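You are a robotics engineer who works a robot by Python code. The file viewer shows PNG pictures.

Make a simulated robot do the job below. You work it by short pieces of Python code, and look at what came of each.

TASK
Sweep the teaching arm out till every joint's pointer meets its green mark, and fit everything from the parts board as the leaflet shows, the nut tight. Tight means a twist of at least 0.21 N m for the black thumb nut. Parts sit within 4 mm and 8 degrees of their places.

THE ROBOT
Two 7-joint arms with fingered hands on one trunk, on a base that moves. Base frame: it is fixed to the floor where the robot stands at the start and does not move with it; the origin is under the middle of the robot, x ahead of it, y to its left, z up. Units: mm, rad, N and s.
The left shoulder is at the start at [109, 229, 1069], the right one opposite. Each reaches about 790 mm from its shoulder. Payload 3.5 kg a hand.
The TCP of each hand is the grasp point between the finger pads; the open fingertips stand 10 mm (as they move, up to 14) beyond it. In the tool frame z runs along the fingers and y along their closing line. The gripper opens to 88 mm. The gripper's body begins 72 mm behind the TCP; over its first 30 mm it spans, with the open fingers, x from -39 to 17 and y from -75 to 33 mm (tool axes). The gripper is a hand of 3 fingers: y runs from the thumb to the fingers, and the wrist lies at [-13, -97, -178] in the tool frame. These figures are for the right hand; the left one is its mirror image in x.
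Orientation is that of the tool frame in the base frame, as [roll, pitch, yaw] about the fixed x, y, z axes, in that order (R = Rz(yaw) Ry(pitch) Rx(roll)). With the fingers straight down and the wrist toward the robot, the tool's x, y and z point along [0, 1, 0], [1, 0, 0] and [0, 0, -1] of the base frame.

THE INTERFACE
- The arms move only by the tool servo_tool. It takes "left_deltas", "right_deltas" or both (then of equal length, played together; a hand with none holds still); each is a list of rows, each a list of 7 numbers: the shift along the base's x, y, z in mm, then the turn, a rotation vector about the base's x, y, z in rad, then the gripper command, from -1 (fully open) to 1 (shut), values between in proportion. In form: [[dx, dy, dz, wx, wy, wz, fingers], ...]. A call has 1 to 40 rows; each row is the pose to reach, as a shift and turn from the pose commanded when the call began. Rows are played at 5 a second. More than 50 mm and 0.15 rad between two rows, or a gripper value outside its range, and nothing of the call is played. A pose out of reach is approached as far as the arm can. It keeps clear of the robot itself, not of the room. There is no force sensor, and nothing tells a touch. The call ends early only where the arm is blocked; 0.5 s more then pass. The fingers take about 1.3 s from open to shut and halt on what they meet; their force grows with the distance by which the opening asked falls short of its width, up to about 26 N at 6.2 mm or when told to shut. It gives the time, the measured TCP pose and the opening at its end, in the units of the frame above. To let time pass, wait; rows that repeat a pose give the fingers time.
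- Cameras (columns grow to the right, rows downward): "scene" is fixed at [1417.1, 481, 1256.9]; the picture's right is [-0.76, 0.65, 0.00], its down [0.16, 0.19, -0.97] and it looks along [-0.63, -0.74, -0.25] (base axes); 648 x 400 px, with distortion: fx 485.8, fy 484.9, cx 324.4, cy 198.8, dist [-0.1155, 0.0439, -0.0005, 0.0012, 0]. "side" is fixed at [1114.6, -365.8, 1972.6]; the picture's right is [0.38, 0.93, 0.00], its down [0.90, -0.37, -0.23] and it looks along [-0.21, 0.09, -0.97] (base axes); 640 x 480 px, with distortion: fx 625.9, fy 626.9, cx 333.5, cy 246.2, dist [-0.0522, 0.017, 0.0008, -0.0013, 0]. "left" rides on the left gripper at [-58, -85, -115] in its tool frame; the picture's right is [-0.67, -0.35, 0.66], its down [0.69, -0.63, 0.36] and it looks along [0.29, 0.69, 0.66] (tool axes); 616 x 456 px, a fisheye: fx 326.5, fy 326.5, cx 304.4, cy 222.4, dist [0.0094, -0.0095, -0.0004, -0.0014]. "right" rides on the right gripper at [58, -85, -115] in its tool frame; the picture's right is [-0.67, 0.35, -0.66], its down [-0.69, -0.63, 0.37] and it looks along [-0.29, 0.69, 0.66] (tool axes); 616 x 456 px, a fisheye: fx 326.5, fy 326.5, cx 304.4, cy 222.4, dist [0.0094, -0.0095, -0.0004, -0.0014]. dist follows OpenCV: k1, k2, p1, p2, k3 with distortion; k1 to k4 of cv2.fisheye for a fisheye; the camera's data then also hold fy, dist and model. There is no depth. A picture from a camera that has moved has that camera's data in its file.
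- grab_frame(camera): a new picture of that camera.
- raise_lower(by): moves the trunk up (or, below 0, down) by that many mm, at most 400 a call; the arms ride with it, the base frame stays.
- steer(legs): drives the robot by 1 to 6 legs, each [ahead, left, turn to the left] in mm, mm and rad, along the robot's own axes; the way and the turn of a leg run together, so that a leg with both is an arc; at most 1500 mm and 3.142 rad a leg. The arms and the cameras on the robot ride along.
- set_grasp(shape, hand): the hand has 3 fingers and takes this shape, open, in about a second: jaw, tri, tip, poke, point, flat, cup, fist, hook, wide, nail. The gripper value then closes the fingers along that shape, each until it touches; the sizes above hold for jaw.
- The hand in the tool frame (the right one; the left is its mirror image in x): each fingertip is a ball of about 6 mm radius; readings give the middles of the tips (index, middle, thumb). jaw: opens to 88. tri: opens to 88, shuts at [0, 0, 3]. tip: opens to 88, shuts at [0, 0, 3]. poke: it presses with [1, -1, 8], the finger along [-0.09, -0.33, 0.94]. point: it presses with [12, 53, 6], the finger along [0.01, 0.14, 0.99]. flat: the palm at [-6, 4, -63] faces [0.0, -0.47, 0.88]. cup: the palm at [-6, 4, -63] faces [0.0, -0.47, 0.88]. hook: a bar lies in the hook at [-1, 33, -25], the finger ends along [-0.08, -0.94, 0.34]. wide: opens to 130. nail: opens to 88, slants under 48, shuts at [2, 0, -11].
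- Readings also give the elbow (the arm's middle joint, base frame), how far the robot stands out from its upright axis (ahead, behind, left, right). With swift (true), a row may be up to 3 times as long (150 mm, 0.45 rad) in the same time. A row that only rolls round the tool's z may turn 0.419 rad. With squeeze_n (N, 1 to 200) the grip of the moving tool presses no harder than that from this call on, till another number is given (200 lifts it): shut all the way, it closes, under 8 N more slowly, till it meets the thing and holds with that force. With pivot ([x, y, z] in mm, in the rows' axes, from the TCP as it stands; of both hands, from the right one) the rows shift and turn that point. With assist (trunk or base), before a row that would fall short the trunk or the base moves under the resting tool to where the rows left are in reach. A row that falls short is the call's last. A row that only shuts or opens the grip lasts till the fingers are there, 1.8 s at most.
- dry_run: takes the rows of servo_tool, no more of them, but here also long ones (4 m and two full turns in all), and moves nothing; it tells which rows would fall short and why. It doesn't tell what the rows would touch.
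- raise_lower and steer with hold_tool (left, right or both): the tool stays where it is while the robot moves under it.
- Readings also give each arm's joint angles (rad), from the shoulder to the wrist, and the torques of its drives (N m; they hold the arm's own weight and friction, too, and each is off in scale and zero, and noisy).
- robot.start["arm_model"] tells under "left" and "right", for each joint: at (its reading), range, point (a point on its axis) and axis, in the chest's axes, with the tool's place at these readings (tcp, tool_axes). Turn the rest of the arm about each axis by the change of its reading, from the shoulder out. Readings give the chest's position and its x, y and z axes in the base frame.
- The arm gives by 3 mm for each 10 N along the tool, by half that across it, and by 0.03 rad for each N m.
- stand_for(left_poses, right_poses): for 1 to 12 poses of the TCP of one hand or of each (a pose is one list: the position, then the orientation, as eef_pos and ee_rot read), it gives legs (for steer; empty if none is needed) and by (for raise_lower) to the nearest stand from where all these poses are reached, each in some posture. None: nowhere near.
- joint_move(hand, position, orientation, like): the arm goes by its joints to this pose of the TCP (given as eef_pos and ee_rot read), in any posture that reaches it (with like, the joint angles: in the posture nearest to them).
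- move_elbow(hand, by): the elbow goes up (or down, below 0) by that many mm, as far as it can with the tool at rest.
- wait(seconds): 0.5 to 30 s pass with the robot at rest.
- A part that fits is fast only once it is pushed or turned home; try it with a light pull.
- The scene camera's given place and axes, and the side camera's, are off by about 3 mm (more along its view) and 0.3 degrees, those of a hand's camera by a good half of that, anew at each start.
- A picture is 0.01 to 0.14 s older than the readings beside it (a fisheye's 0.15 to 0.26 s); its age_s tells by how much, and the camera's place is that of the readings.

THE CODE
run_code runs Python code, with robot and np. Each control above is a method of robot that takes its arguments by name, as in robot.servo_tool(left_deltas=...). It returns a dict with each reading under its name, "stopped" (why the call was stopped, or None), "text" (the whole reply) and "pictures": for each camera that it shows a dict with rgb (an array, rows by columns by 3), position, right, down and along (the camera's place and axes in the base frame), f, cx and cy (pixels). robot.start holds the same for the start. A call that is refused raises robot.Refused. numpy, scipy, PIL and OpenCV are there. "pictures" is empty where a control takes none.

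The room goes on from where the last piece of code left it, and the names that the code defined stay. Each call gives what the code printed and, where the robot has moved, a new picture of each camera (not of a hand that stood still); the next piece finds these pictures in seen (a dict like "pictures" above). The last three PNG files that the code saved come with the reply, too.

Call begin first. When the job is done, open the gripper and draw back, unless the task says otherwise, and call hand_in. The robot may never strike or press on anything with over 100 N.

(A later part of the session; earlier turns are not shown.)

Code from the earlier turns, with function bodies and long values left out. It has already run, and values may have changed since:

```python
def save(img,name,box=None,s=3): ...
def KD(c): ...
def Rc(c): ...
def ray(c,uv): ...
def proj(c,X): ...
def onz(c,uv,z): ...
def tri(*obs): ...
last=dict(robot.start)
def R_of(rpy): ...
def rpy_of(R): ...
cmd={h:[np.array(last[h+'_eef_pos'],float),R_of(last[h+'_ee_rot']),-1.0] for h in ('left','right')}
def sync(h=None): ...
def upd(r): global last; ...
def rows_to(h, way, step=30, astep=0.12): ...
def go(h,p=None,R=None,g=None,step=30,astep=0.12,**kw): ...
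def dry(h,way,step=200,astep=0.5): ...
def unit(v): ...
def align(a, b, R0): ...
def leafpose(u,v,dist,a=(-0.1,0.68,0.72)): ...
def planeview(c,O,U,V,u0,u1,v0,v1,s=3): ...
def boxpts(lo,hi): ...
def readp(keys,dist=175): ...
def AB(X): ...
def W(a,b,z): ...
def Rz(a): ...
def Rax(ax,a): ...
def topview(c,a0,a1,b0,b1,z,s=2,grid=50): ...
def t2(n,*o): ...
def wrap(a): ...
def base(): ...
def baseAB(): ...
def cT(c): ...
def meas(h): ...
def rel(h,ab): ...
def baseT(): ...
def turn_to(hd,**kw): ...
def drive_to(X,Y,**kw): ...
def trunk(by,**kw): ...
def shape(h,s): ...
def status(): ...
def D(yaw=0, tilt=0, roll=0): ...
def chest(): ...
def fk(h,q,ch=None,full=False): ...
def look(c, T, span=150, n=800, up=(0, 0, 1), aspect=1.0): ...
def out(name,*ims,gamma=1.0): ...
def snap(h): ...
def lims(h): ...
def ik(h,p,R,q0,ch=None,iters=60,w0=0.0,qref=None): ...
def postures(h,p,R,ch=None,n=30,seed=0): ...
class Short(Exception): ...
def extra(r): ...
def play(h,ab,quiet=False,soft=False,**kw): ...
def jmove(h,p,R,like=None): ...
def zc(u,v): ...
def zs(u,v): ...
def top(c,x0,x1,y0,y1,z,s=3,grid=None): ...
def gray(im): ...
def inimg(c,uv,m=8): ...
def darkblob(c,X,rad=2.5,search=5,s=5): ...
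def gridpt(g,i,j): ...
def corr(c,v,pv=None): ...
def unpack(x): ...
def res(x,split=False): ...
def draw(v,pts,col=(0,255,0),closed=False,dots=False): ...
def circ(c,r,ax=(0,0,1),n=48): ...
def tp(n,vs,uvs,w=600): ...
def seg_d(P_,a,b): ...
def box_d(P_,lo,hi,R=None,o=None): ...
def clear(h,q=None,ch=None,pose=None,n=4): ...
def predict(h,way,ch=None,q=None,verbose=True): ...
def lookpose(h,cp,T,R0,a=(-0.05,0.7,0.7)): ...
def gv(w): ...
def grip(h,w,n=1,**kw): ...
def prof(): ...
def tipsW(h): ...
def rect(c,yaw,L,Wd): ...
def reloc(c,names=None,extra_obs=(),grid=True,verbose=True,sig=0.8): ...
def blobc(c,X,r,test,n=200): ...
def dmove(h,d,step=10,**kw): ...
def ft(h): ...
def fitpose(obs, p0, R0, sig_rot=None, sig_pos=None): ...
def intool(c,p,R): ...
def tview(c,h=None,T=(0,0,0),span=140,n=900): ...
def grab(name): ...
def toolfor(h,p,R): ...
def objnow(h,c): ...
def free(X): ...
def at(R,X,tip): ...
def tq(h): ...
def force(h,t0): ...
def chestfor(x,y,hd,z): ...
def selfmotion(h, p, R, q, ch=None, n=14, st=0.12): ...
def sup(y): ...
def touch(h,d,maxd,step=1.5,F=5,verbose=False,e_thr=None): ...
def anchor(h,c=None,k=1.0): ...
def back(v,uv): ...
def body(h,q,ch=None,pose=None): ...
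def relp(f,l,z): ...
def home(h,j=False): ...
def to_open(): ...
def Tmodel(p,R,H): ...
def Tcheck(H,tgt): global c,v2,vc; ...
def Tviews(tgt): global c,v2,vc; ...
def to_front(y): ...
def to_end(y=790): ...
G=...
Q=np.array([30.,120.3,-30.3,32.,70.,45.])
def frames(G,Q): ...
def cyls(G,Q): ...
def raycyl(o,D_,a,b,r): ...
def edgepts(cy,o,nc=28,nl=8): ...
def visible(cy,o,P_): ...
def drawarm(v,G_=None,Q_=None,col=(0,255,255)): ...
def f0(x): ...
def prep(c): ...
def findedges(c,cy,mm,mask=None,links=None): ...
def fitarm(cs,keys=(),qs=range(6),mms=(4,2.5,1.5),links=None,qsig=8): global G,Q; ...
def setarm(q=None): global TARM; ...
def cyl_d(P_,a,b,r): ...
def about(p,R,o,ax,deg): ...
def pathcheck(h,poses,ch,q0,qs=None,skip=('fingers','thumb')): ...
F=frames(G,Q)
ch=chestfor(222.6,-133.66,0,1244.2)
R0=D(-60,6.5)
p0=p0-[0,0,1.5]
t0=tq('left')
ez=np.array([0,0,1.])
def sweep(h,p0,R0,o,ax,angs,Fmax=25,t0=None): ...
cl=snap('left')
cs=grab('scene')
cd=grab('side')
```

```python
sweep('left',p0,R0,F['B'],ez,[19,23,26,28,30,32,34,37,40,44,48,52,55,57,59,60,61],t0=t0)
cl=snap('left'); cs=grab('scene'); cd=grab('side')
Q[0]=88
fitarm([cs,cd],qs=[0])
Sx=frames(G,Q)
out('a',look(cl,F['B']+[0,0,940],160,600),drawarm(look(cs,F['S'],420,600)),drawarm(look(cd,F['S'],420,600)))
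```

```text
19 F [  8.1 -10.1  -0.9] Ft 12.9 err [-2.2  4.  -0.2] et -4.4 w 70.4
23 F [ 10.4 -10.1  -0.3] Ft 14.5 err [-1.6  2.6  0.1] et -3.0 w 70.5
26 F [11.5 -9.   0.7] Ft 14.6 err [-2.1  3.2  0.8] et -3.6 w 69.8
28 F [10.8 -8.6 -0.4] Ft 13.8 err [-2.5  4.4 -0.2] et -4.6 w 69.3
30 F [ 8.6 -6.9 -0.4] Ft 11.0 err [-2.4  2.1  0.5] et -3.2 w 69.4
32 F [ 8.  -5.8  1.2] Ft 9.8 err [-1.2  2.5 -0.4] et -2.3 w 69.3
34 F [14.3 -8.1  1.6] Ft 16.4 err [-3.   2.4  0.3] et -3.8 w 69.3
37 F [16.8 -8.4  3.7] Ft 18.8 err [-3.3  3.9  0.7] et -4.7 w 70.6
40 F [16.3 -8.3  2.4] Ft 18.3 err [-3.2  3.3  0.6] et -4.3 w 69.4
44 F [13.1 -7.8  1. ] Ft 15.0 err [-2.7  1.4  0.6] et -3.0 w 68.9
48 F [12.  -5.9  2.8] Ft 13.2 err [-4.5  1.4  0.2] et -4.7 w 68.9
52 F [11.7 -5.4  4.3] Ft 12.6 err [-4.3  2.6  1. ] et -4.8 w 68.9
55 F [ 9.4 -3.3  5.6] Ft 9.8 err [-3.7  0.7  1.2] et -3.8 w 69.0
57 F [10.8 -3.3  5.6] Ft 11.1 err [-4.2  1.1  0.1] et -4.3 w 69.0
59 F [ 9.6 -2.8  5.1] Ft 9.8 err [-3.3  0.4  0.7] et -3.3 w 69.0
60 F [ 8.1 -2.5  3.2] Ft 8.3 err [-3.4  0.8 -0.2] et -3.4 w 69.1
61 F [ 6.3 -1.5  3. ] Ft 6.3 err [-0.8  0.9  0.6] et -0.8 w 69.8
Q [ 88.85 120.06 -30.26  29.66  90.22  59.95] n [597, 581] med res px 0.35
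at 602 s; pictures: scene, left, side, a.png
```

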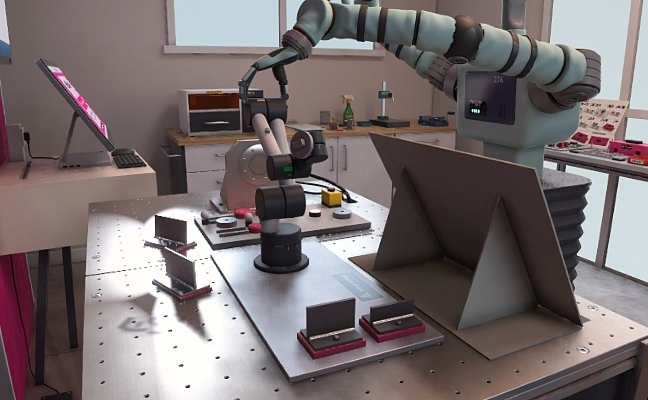

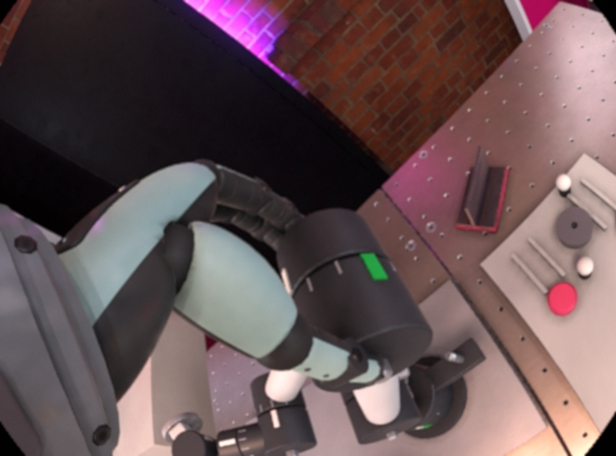

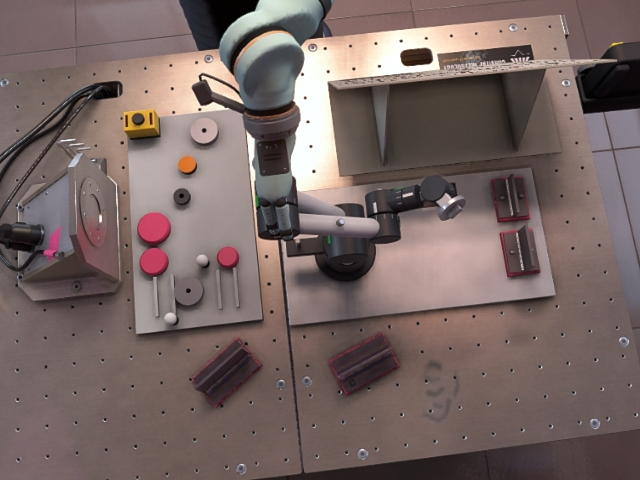

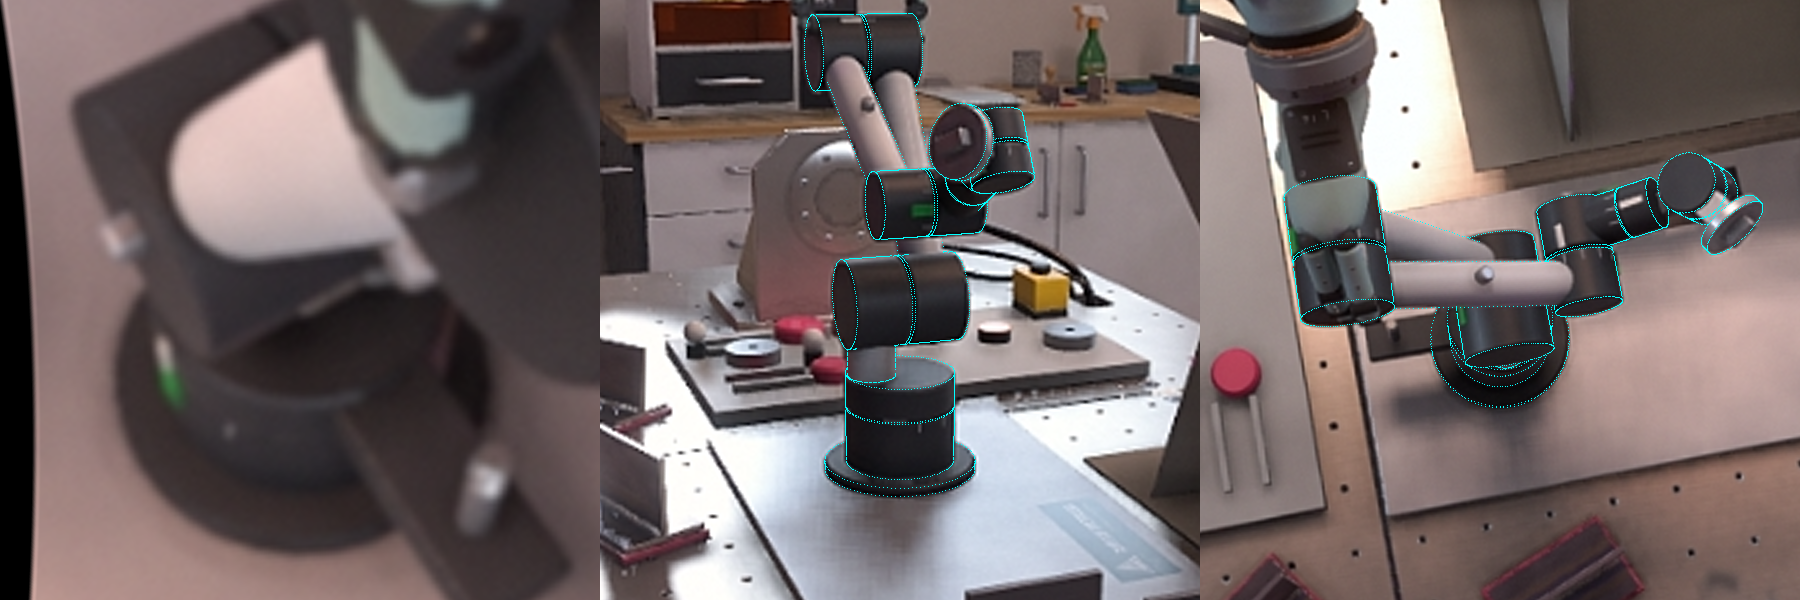

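```python
sweep('left',p0,R0,F['B'],ez,[62,62.7],t0=t0)
cs=grab('scene'); cd=grab('side'); fitarm([cs,cd],qs=[0])
sweep('left',p0,R0,F['B'],ez,[60.5],t0=t0)
grip('left',88,2); 
dmove('left',[0,0,45],step=15)
cl=snap('left'); cs=grab('scene'); cd=grab('side'); fitarm([cs,cd,cl])
setarm()
out('a',look(cl,F['B']+[0,0,940],160,600),drawarm(look(cs,F['S'],420,600)),drawarm(look(cd,F['S'],420,600)))
```

```text
62 F [10.  -1.1  3. ] Ft 10.0 err [-2.1  0.8  0.7] et -2.2 w 69.6
62.7 F [11.3 -0.1  3.9] Ft 11.3 err [-3.1 -0.6  0.2] et -3.1 w 69.6
Q [ 89.35 120.06 -30.26  29.66  90.22  59.95] n [598, 582] med res px 0.37
60.5 F [ 5.  -0.8  3.9] Ft 5.0 err [-0.6 -0.2  1. ] et -0.6 w 69.6
left at [ 928.08  -95.73 1201.1 ] err [-0.87  0.29  1.48] rerr [ 0.06 -0.01 -0.12] w 79.6 t 606.0
left at [ 928.67  -95.25 1244.4 ] err [-0.28  0.77 -0.22] rerr [-0.06  0.11 -0.12] w 79.6 t 607.1
Q [ 89.54 119.97 -30.47  29.14  90.76  59.67] n [598, 571, 393] med res px 0.3
at 608 s; pictures: scene, left, side, a.png
```

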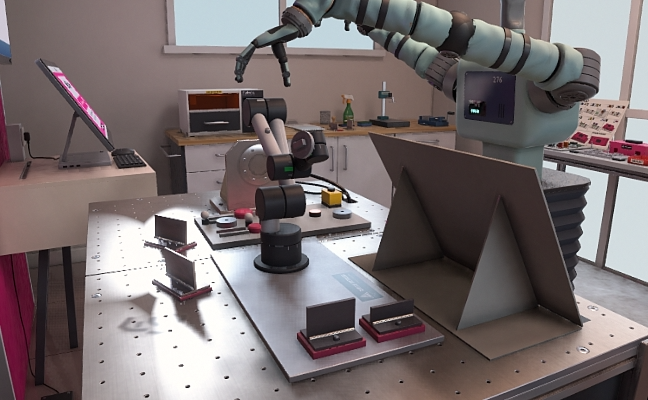

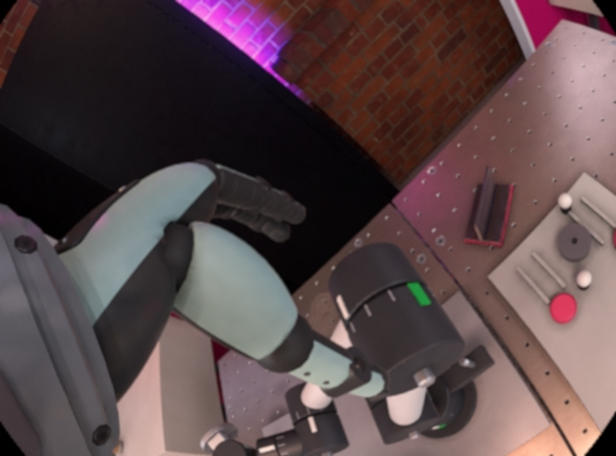

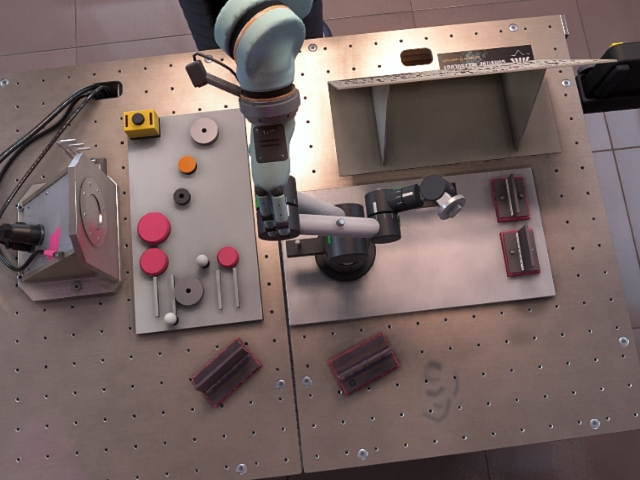

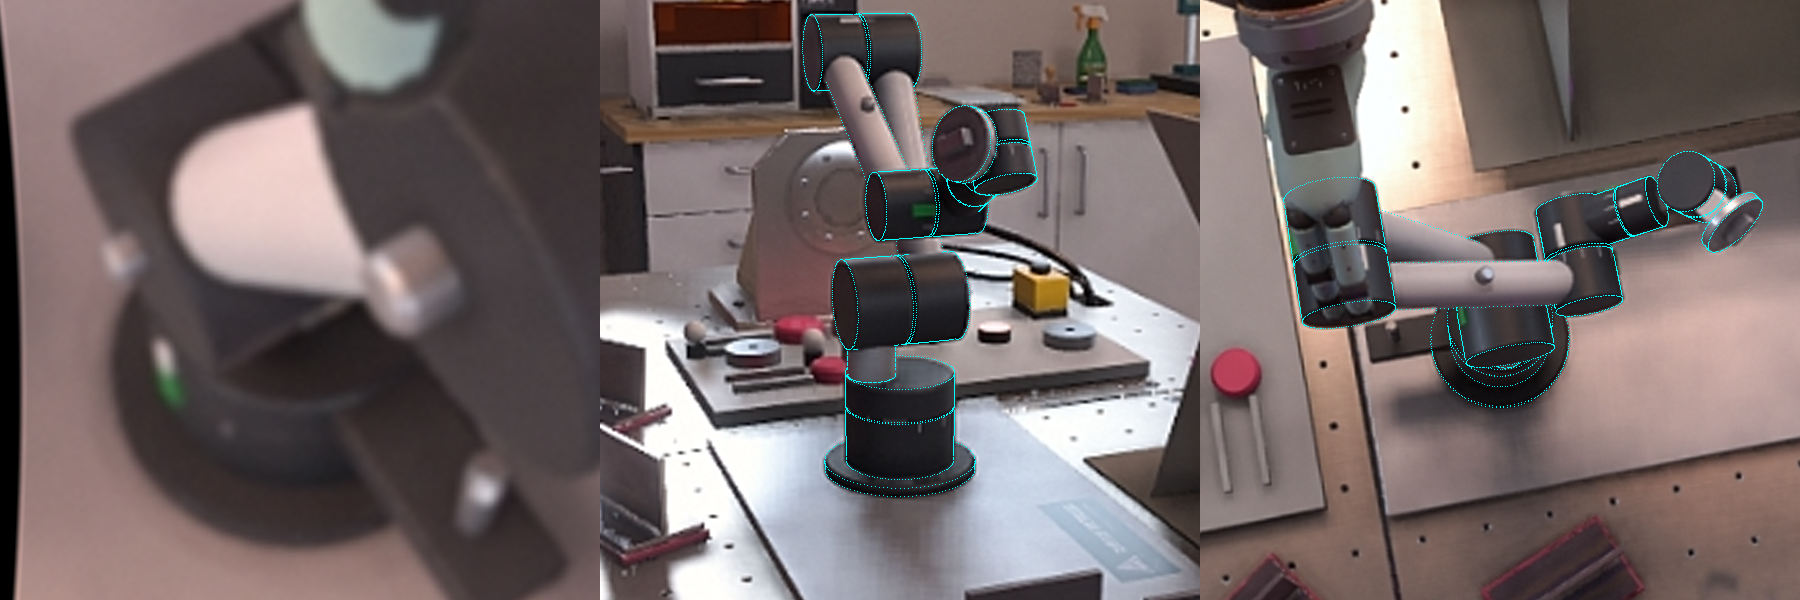

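```python
F=frames(G,Q); R2=D(-90,0,30)
def armpose(Qx): return frames(G,Qx)
qs2=[Q+np.array([0,-a,-a,-a,0,0]) for a in range(0,64,9)]
P2=[(frames(G,q)['E']+frames(G,q)['n']*22+[0,0,1.5],R2) for q in qs2]
ch=chestfor(222.6,-133.66,0,1244.2)
zt=R2[:,2]
pre=P2[0][0]+[0,0,62]
q=predict('left',[(cmd['left'][0]+[0,0,15],None),(pre,R2),(P2[0][0],R2)])
pathcheck('left',P2,ch,q,qs2)
print(P2[0][0],P2[-1][0])
```

```text
pred left err 9.1 margin 0.2 q [ 1.65  0.45 -0.97  0.63  2.11 -1.28 -0.95] elbow [ 570.3   108.48 1285.58] [(5, 'fingers', 'tarm'), (10, 'thumb', 'tarm'), (22, 'palm', 'tarm'), (62, 'wrist', 'tarm')]
   err 0.0 margin 0.57 q [ 1.45  0.68 -0.56  0.6   2.08 -1.63 -1.14] elbow [ 555.  200. 1264.] [(22, 'palm', 'tarm'), (62, 'wrist', 'tarm'), (94, 'cam', 'leaflet'), (99, 'cam', 'tarm')]
[ 908.2   -95.59 1184.27] [ 909.8   102.87 1178.96]
at 608 s; pictures: none, as the robot has not moved
```

```python
go('left',cmd['left'][0]+[-15,0,12])
go('left',pre+[-10,0,0],R2)
t0=tq('left')
go('left',P2[0][0]+[-3,0,25],step=15); print(force('left',t0))
go('left',P2[0][0],step=8); print(force('left',t0))
cl=snap('left'); cs=grab('scene'); cd=grab('side')
out('a',look(cl,F['E'],220,600),look(cs,F['E'],220,600),look(cd,F['E'],220,600))
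```

```text
left at [ 914.48  -95.45 1256.5 ] err [ 0.53  0.58 -0.12] rerr [ 0.17 -0.24  0.05] w 79.6 t 611.0
left at [ 896.28  -95.43 1246.4 ] err [-1.92  0.16  0.13] rerr [-0.08 -0.19 -0.08] w 79.6 t 614.2
left at [ 904.8   -96.12 1209.2 ] err [-0.4  -0.54 -0.07] rerr [-0.08 -0.14 -0.08] w 79.6 t 615.3
[ 0.06 -0.64  0.06]
left at [ 906.27  -95.08 1185.8 ] err [-1.93  0.5   1.53] rerr [-0.08 -0.14 -0.08] w 79.6 t 616.5
[-0.74  0.38  0.81]
at 618 s; pictures: scene, left, side, a.png
```

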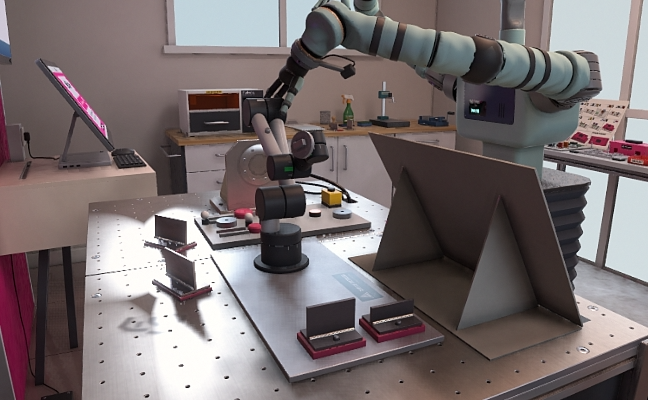

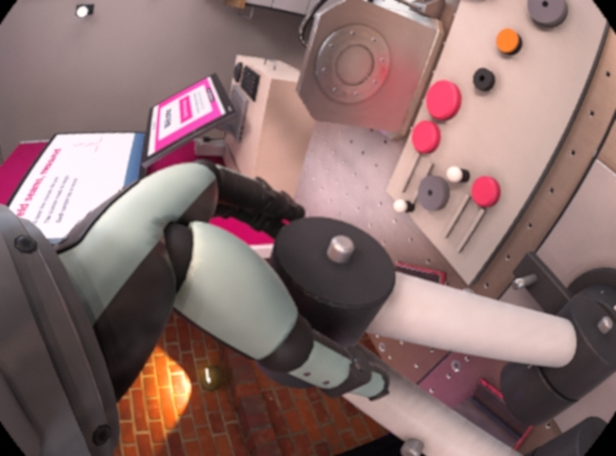

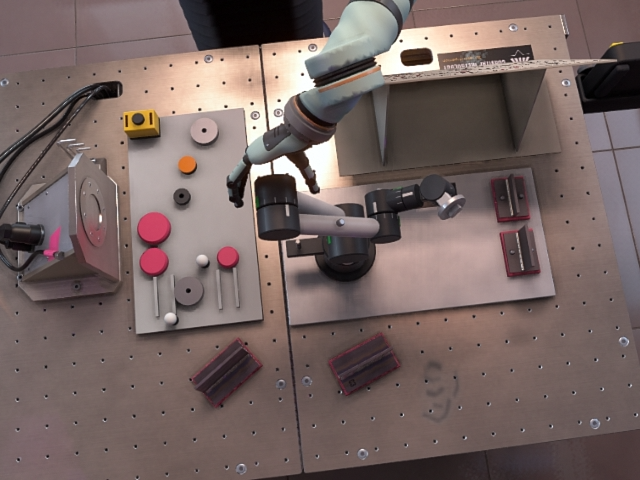

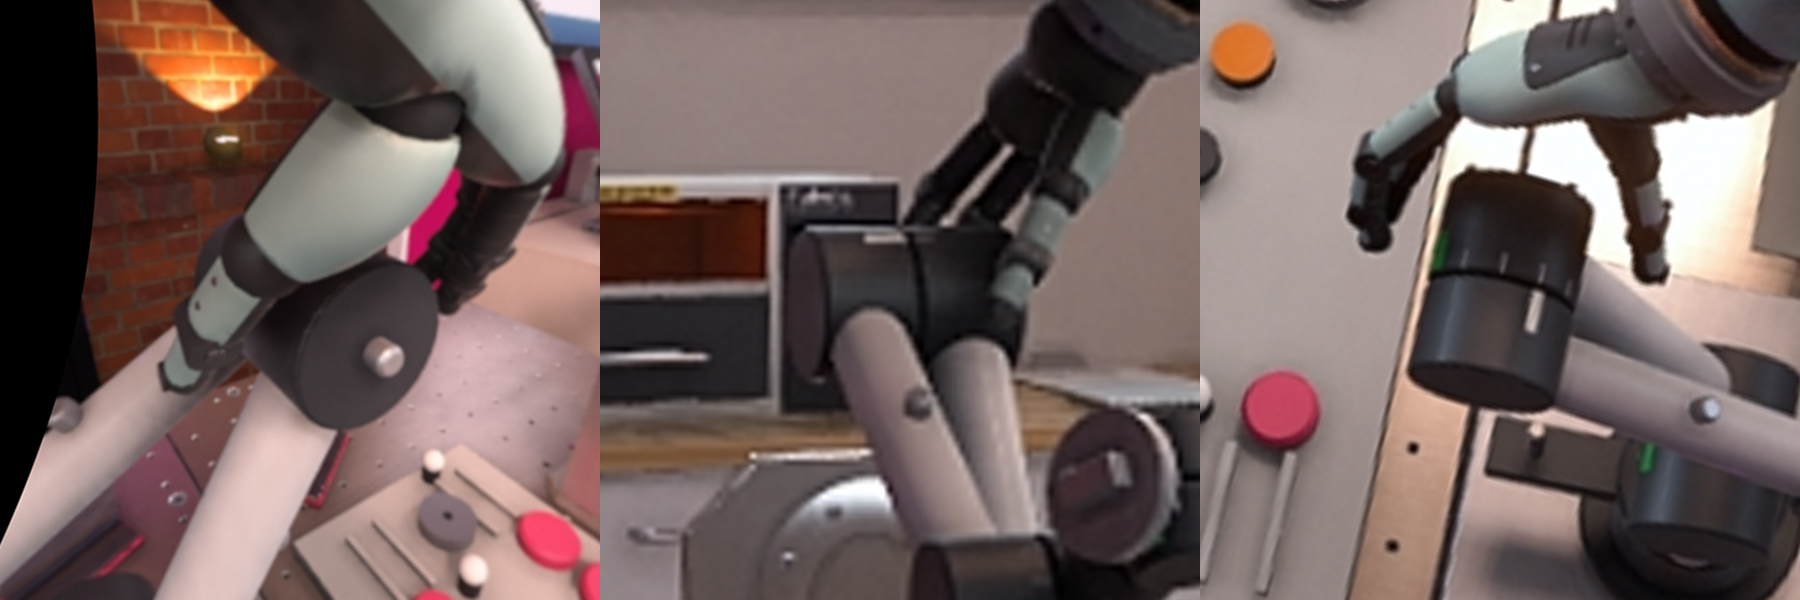

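```python
go('left',P2[0][0]+[1,0,-1.5])
t0=tq('left')
grip('left',45,2,squeeze_n=6); ft('left')
Qs=Q.copy(); off2=cmd['left'][0]-F['E']
def sweep2(h,fun,angs,Fmax=30,t0=None):
    for a in angs:
        p,R=fun(a); tg=unit(fun(a+0.5)[0]-fun(a-0.5)[0]); go(h,p,R,quiet=True)
        f=force(h,t0); pm,Rm=meas(h)
        print(a,'F',f.round(1),'Ft',round(f@tg,1),'err',(pm-p).round(1),'et',round((pm-p)@tg,1),'w',last[h+'_grip_width'])
        if np.linalg.norm(pm-p)*3>Fmax: print('STOP'); break
fun2=lambda a:(frames(G,Qs+np.array([0,-a,-a,-a,0,0]))['E']+off2,R2)
sweep2('left',fun2,[1.5,3,4.5,6,8,10,13],t0=t0)
ft('left')
cl=snap('left'); cs=grab('scene'); cd=grab('side')
out('a',look(cl,F['E'],220,600),look(cs,F['E'],220,600),look(cd,F['E'],220,600))
```

```text
left at [ 908.56  -95.47 1182.5 ] err [-0.64  0.12 -0.27] rerr [-0.08 -0.14 -0.08] w 79.6 t 620.1
left at [ 908.63  -95.34 1182.6 ] err [-0.57  0.24 -0.17] rerr [-0.08 -0.14 -0.08] w 51.4 t 622.0
left tips [[-5.3, 31.3, 3.0], [8.6, 34.6, 2.9], [0.3, -30.7, 3.2]] w 51.4 tq [22.23, 5.45, 3.3, 0.99, 0.22, 0.56, -0.05]
1.5 F [-0.2  4.4  5. ] Ft 6.3 err [-0.6 -2.4 -1.2] et -2.7 w 51.6
3 F [-0.7  8.8  6.9] Ft 11.0 err [ 0.4 -6.7 -2.3] et -7.1 w 52.2
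4.5 F [-0.7 13.7  9.6] Ft 16.5 err [-0.2 -7.2 -3. ] et -7.8 w 52.7
6 F [ 0.1 17.9  9.3] Ft 20.1 err [-1.  -9.1 -3.9] et -9.9 w 53.2
8 F [-0.9 21.4  6.2] Ft 22.2 err [ 0.2 -9.8 -1.2] et -9.5 w 52.4
10 F [-1.1 23.1  5.4] Ft 23.5 err [ -0.9 -10.5  -0.5] et -10.0 w 52.4
STOP
left tips [[-7.3, 42.7, 2.2], [8.5, 42.2, 3.0], [-1.1, -23.5, 1.8]] w 52.4 tq [19.72, 21.63, 2.58, -7.08, -1.87, -1.13, -0.19]
at 627 s; pictures: scene, right, left, side, a.png
```

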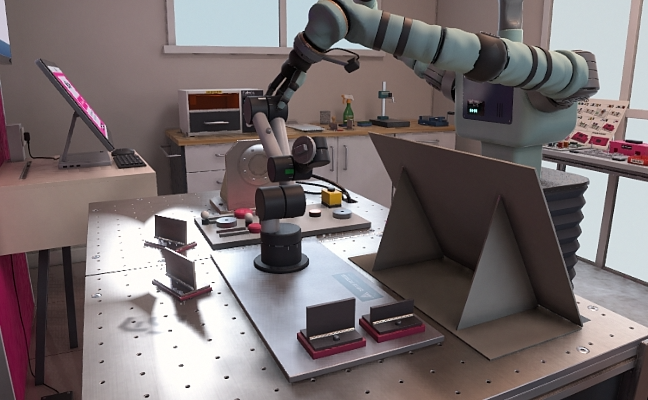

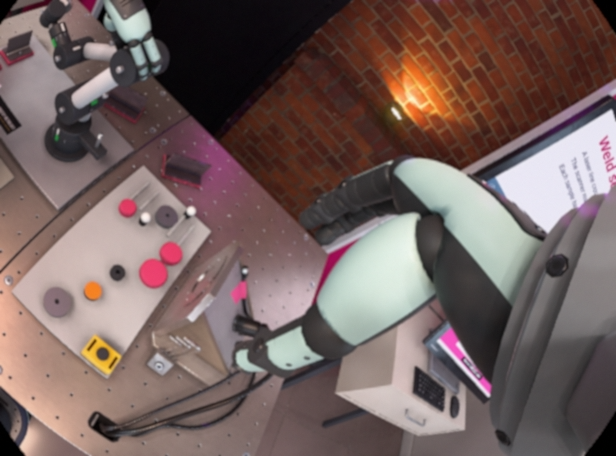

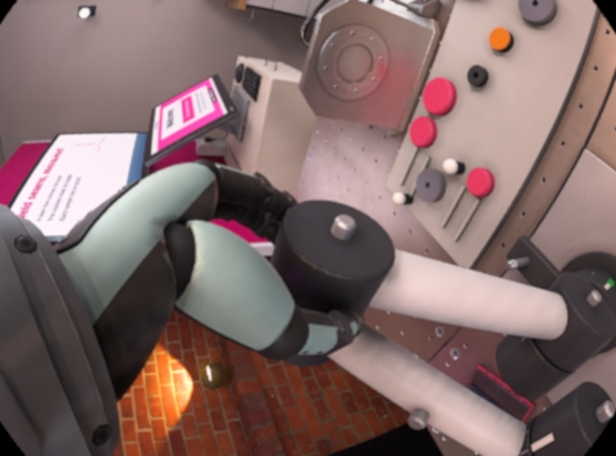

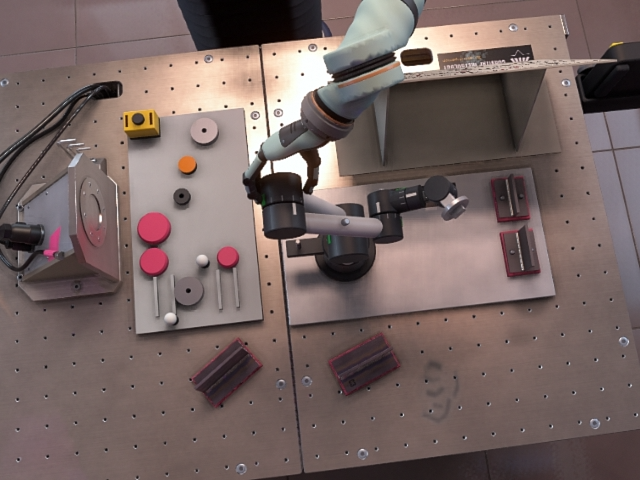

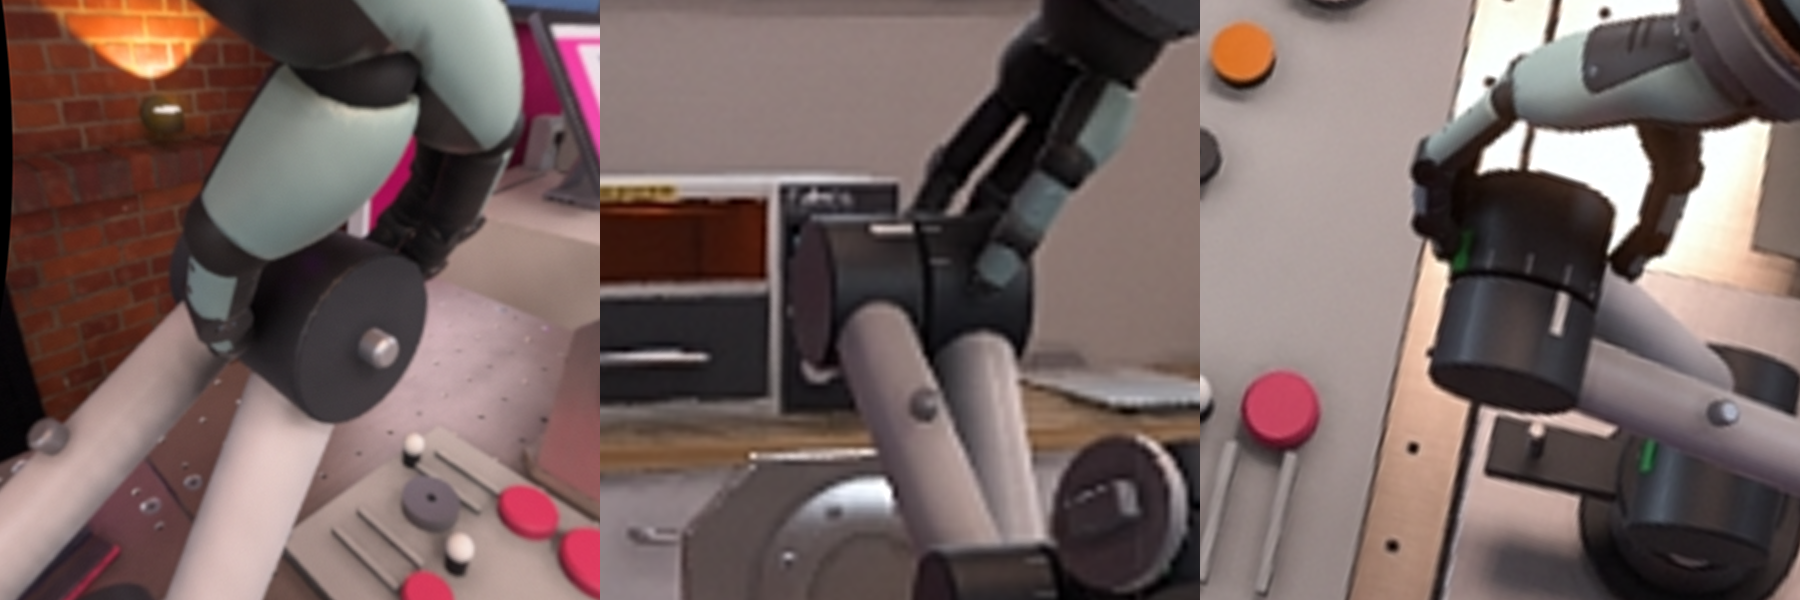

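```python
def drum_a():
    tw=tipsW('left'); y=(max(tw[0,1],tw[1,1])+tw[2,1])/2
    return 120-np.degrees(np.arccos((y-G['by'])/G['L1'])),tw
print(drum_a())
Ez=lambda a:G['zs']+G['L1']*np.sin(np.radians(120-a))
def push2(n,dy=6,amax=55):
    for i in range(n):
        a,tw=drum_a()
        if a>amax: break
        p=cmd['left'][0].copy(); p[1]+=dy
        zc=tw[:2,2].mean(); p[2]+=np.clip(Ez(a+1.8)-1.0-zc,-5,5)
        go('left',p,quiet=True); a,tw=drum_a(); f=force('left',t0)
        print(round(a,1),'F',f.round(0),'lag',(meas('left')[0]-p).round(1),'tipz',(tw[:,2]-Ez(a)).round(1),'w',last['left_grip_width'])
        if abs(f).max()>38: print('STOP'); break
push2(1,0); push2(10)
ft('left')
cl=snap('left'); cs=grab('scene'); cd=grab('side')
a,_=drum_a(); Q=Qs+np.array([0,-a,-a,-a,0,0]); fitarm([cs,cd]); F=frames(G,Q)
out('a',look(cl,F['E'],220,600),look(cs,F['E'],220,600),look(cd,F['E'],220,600))
```

```text
(np.float64(3.5712275740855546), array([[ 902.97, -118.69, 1190.7 ],
       [ 917.04, -118.3 , 1197.92],
       [ 908.69,  -52.54, 1194.06]]))
3.8 F [-2. 21. -4.] lag [ -1.  -10.    1.5] tipz [0.8 8.6 2.9] w 52.4
4.3 F [-4. 28. -6.] lag [ -2.4 -13.3   4.7] tipz [1.7 8.2 2.1] w 53.0
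4.8 F [ -5.  33. -11.] lag [ -1.5 -15.7   4.3] tipz [-2.4  4.8 -2.7] w 55.3
6.5 F [ -6.  33. -16.] lag [ -3. -16.   7.] tipz [ 0.6  7.6 -1.8] w 55.3
8.1 F [ -5.  34. -23.] lag [ -2.8 -16.8  10.7] tipz [-0.7  7.6 -4. ] w 55.0
10.3 F [ -7.  31. -26.] lag [ -4.9 -15.5  13. ] tipz [-0.2  4.9 -6.7] w 54.3
14.4 F [  0.  26. -18.] lag [ -3.7 -11.7   8.5] tipz [-13.7  -8.6 -16.6] w 50.7
18.0 F [ 1. 19. -6.] lag [-2.6 -8.8  2.5] tipz [-20.4 -15.  -20. ] w 49.6
20.5 F [ 1. 16. -1.] lag [-2.6 -7.9  1.6] tipz [-18.3 -12.3 -17.3] w 48.2
22.7 F [ 2. 14.  4.] lag [-2.1 -7.1  0.4] tipz [-17.6  -9.8 -14.4] w 48.2
24.9 F [ 2. 10.  8.] lag [-1.  -5.7 -2.4] tipz [-16.3  -8.5 -13.3] w 48.8
left tips [[-6.2, 35.9, 3.2], [8.0, 37.9, 2.4], [-1.2, -22.7, 2.7]] w 48.8 tq [24.39, 14.44, 4.48, -2.48, -0.75, 0.5, -0.19]
Q [ 89.57  94.8  -55.53   4.15  91.26  60.18] n [556, 591] med res px 0.28
at 637 s; pictures: scene, left, side, a.png
```

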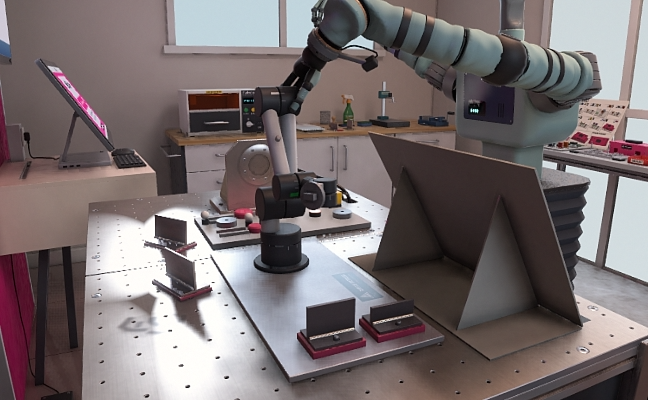

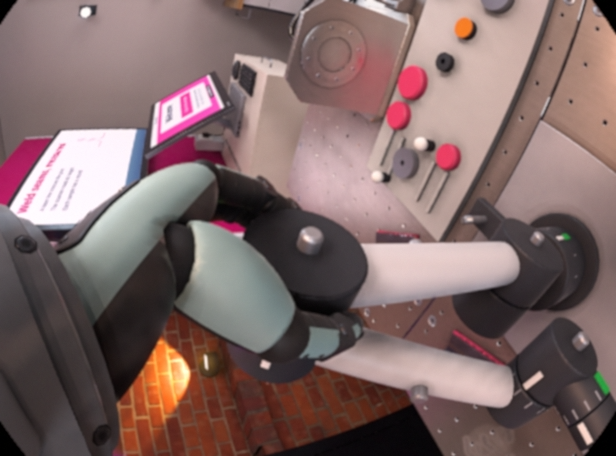

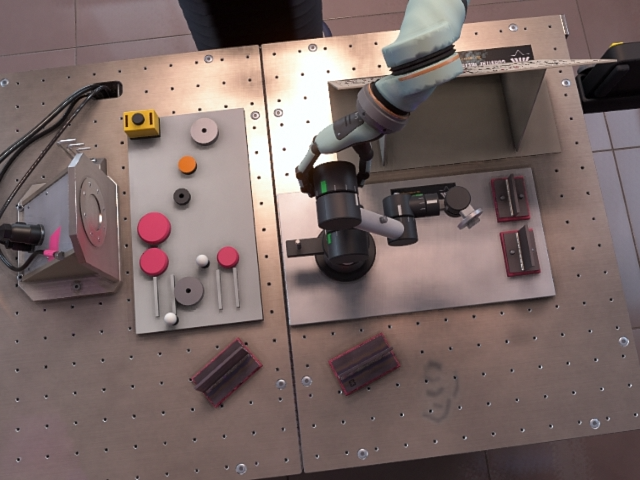

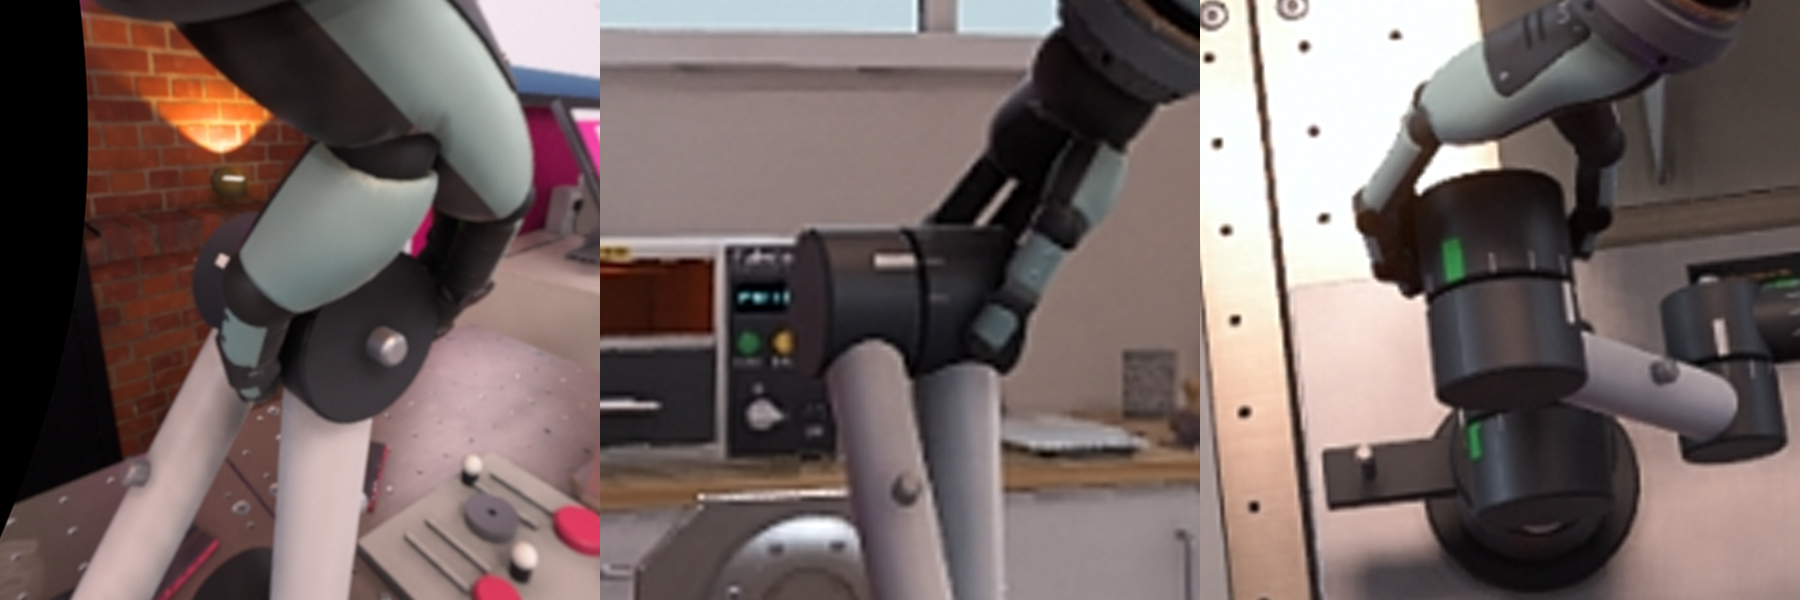

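```python
print(cmd['left'][0],Ez(25))
def push3(n,dy=7,amax=56,zo=-9):
    for i in range(n):
        a,tw=drum_a()
        if a>amax: break
        p=cmd['left'][0].copy(); p[1]+=dy; p[2]=Ez(a+dy/3.2)+zo
        go('left',p,quiet=True); a,tw=drum_a(); f=force('left',t0)
        print(round(a,1),'F',f.round(0),'lag',(meas('left')[0]-p).round(1),'tipz',(tw[:,2]-Ez(a)).round(1),'w',last['left_grip_width'])
        if abs(f).max()>38: print('STOP'); break
push3(18,amax=53)
ft('left')
cl=snap('left'); cs=grab('scene'); cd=grab('side')
a,_=drum_a(); Q=Qs+np.array([0,-a,-a,-a,0,0]); fitarm([cs,cd]); F=frames(G,Q)
out('a',look(cl,F['E'],220,600),look(cs,F['E'],220,600),look(cd,F['E'],220,600))
```

```text
[ 909.45   -5.57 1199.41] 1207.444869979357
27.6 F [1. 9. 4.] lag [ 0.3 -4.7  0.5] tipz [-14.1  -7.3 -11.1] w 50.2
29.8 F [-3.  9.  3.] lag [-1.1 -4.8 -0.6] tipz [-14.4  -8.2 -12.9] w 49.9
30.5 F [-2. 16.  1.] lag [-0.9 -7.6  0.6] tipz [-13.4  -7.  -10.9] w 50.6
31.2 F [-0. 22.  2.] lag [ -1.4 -10.    1.2] tipz [-12.6  -6.3 -10.3] w 52.6
33.4 F [-2. 22.  0.] lag [-1.9 -9.9  0.9] tipz [-13.1  -6.2 -10.1] w 53.4
36.3 F [-1. 18. -2.] lag [-1.  -8.2  2.1] tipz [-11.4  -4.2  -9.2] w 52.9
38.9 F [ 0. 14. -3.] lag [-2.1 -6.5  3.7] tipz [-10.3  -1.6  -7.7] w 52.6
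41.2 F [-1. 16. -3.] lag [-1.1 -5.8  3.5] tipz [-10.5  -3.4  -8.1] w 51.6
42.9 F [-1. 15. -3.] lag [-1.7 -8.2  2.9] tipz [-10.1  -3.   -9.1] w 51.3
45.2 F [-2. 15. -3.] lag [-2.1 -7.8  3.4] tipz [-9.1 -2.  -8.2] w 51.3
47.4 F [-1. 14. -4.] lag [-2.3 -7.8  2.1] tipz [-10.5  -3.4  -9.5] w 51.3
49.9 F [-1. 14. -3.] lag [-2.2 -7.1  0.7] tipz [-11.6  -4.5  -9.3] w 51.3
51.9 F [-2. 14. -3.] lag [-1.7 -8.   3.6] tipz [-9.3 -2.2 -7.1] w 51.3
55.2 F [-1. 11. -4.] lag [-0.4 -5.3  3. ] tipz [-7.5 -1.  -6.7] w 51.0
left tips [[-4.2, 38.5, 1.6], [10.6, 40.4, 2.7], [0.3, -24.4, 2.5]] w 51.0 tq [16.34, 12.76, 1.9, -2.64, -1.34, -0.68, -0.17]
Q [ 89.48  65.01 -85.38 -25.47  90.2   59.43] n [582, 575] med res px 0.28
at 647 s; pictures: scene, left, side, a.png
```

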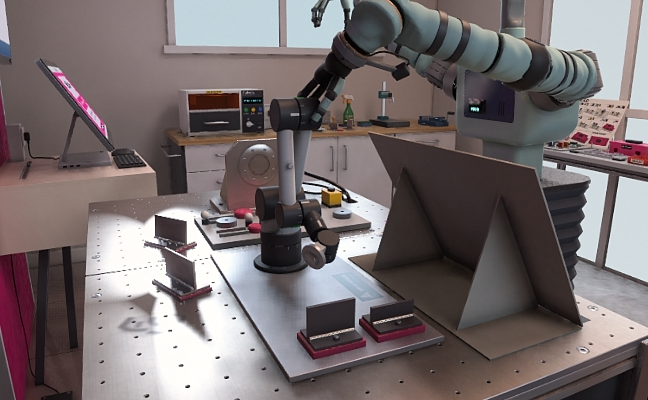

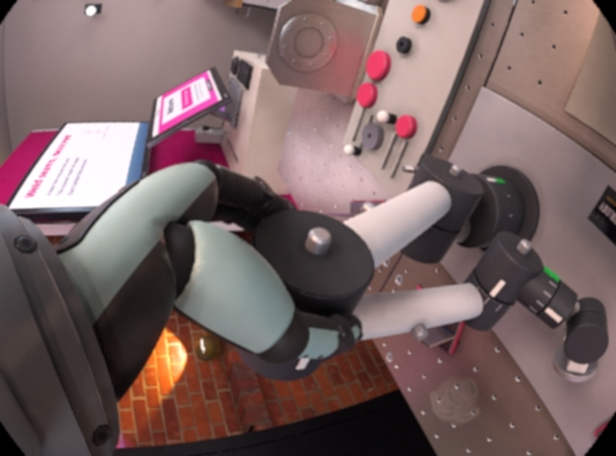

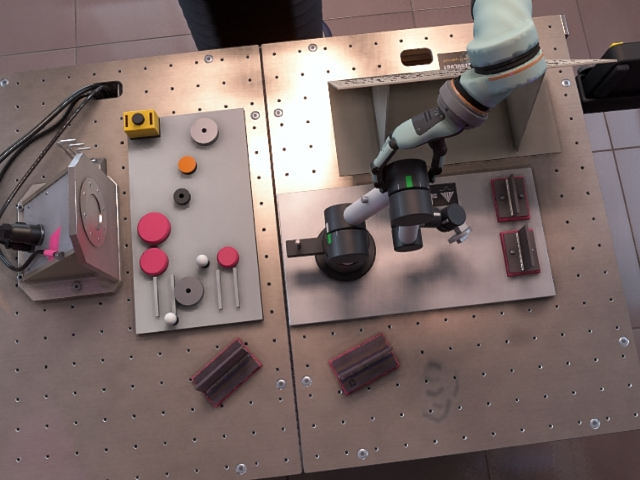

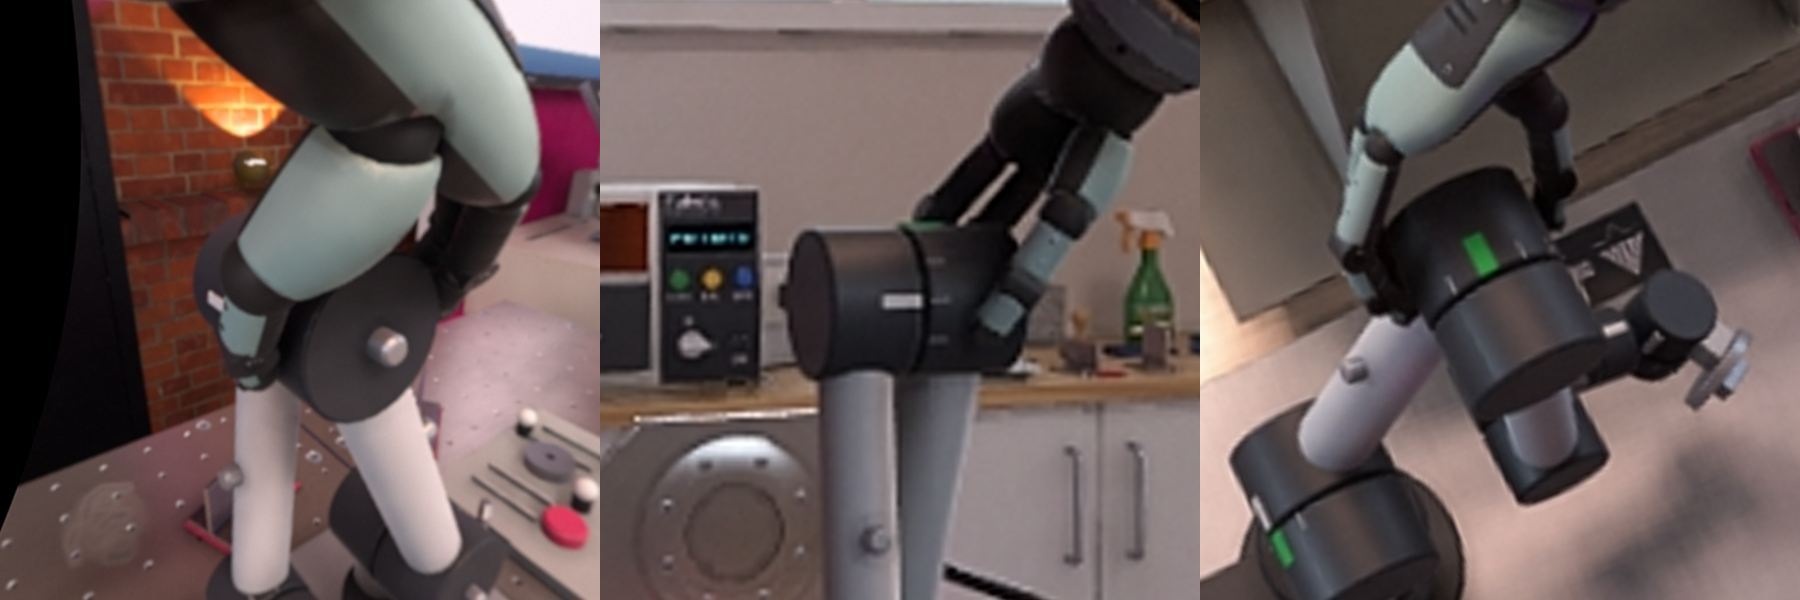

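```python
push3(8,dy=2.5,amax=59.7,zo=-9)
cs=grab('scene'); cd=grab('side')
a,_=drum_a(); Q=Qs+np.array([0,-a,-a,-a,0,0]); fitarm([cs,cd]); F=frames(G,Q)
out('a',look(cd,F['S'],120,600),look(cs,F['E'],220,600))
```

```text
56.3 F [-2.  9. -4.] lag [-1.7 -5.2  2. ] tipz [-10.8  -4.5  -9.3] w 50.9
57.8 F [-2.  8. -2.] lag [-1.  -4.   1.5] tipz [-11.   -3.5  -9. ] w 50.3
59.0 F [-1.  5. -2.] lag [-1.2 -3.9  1.4] tipz [-11.4  -4.1  -9.4] w 49.9
59.4 F [-1.  6. -1.] lag [-2.1 -5.   1.8] tipz [-12.5  -5.2  -9.5] w 49.8
59.7 F [-1.  9. -1.] lag [-1.4 -6.1  0.7] tipz [-13.8  -6.5 -12.1] w 50.4
59.8 F [-2. 12. -1.] lag [-1.2 -7.5  1.6] tipz [-13.4  -5.6 -11.4] w 50.7
Q [ 89.49  60.07 -90.26 -30.57  89.91  59.51] n [586, 547] med res px 0.26
at 651 s; pictures: scene, left, side, a.png
```

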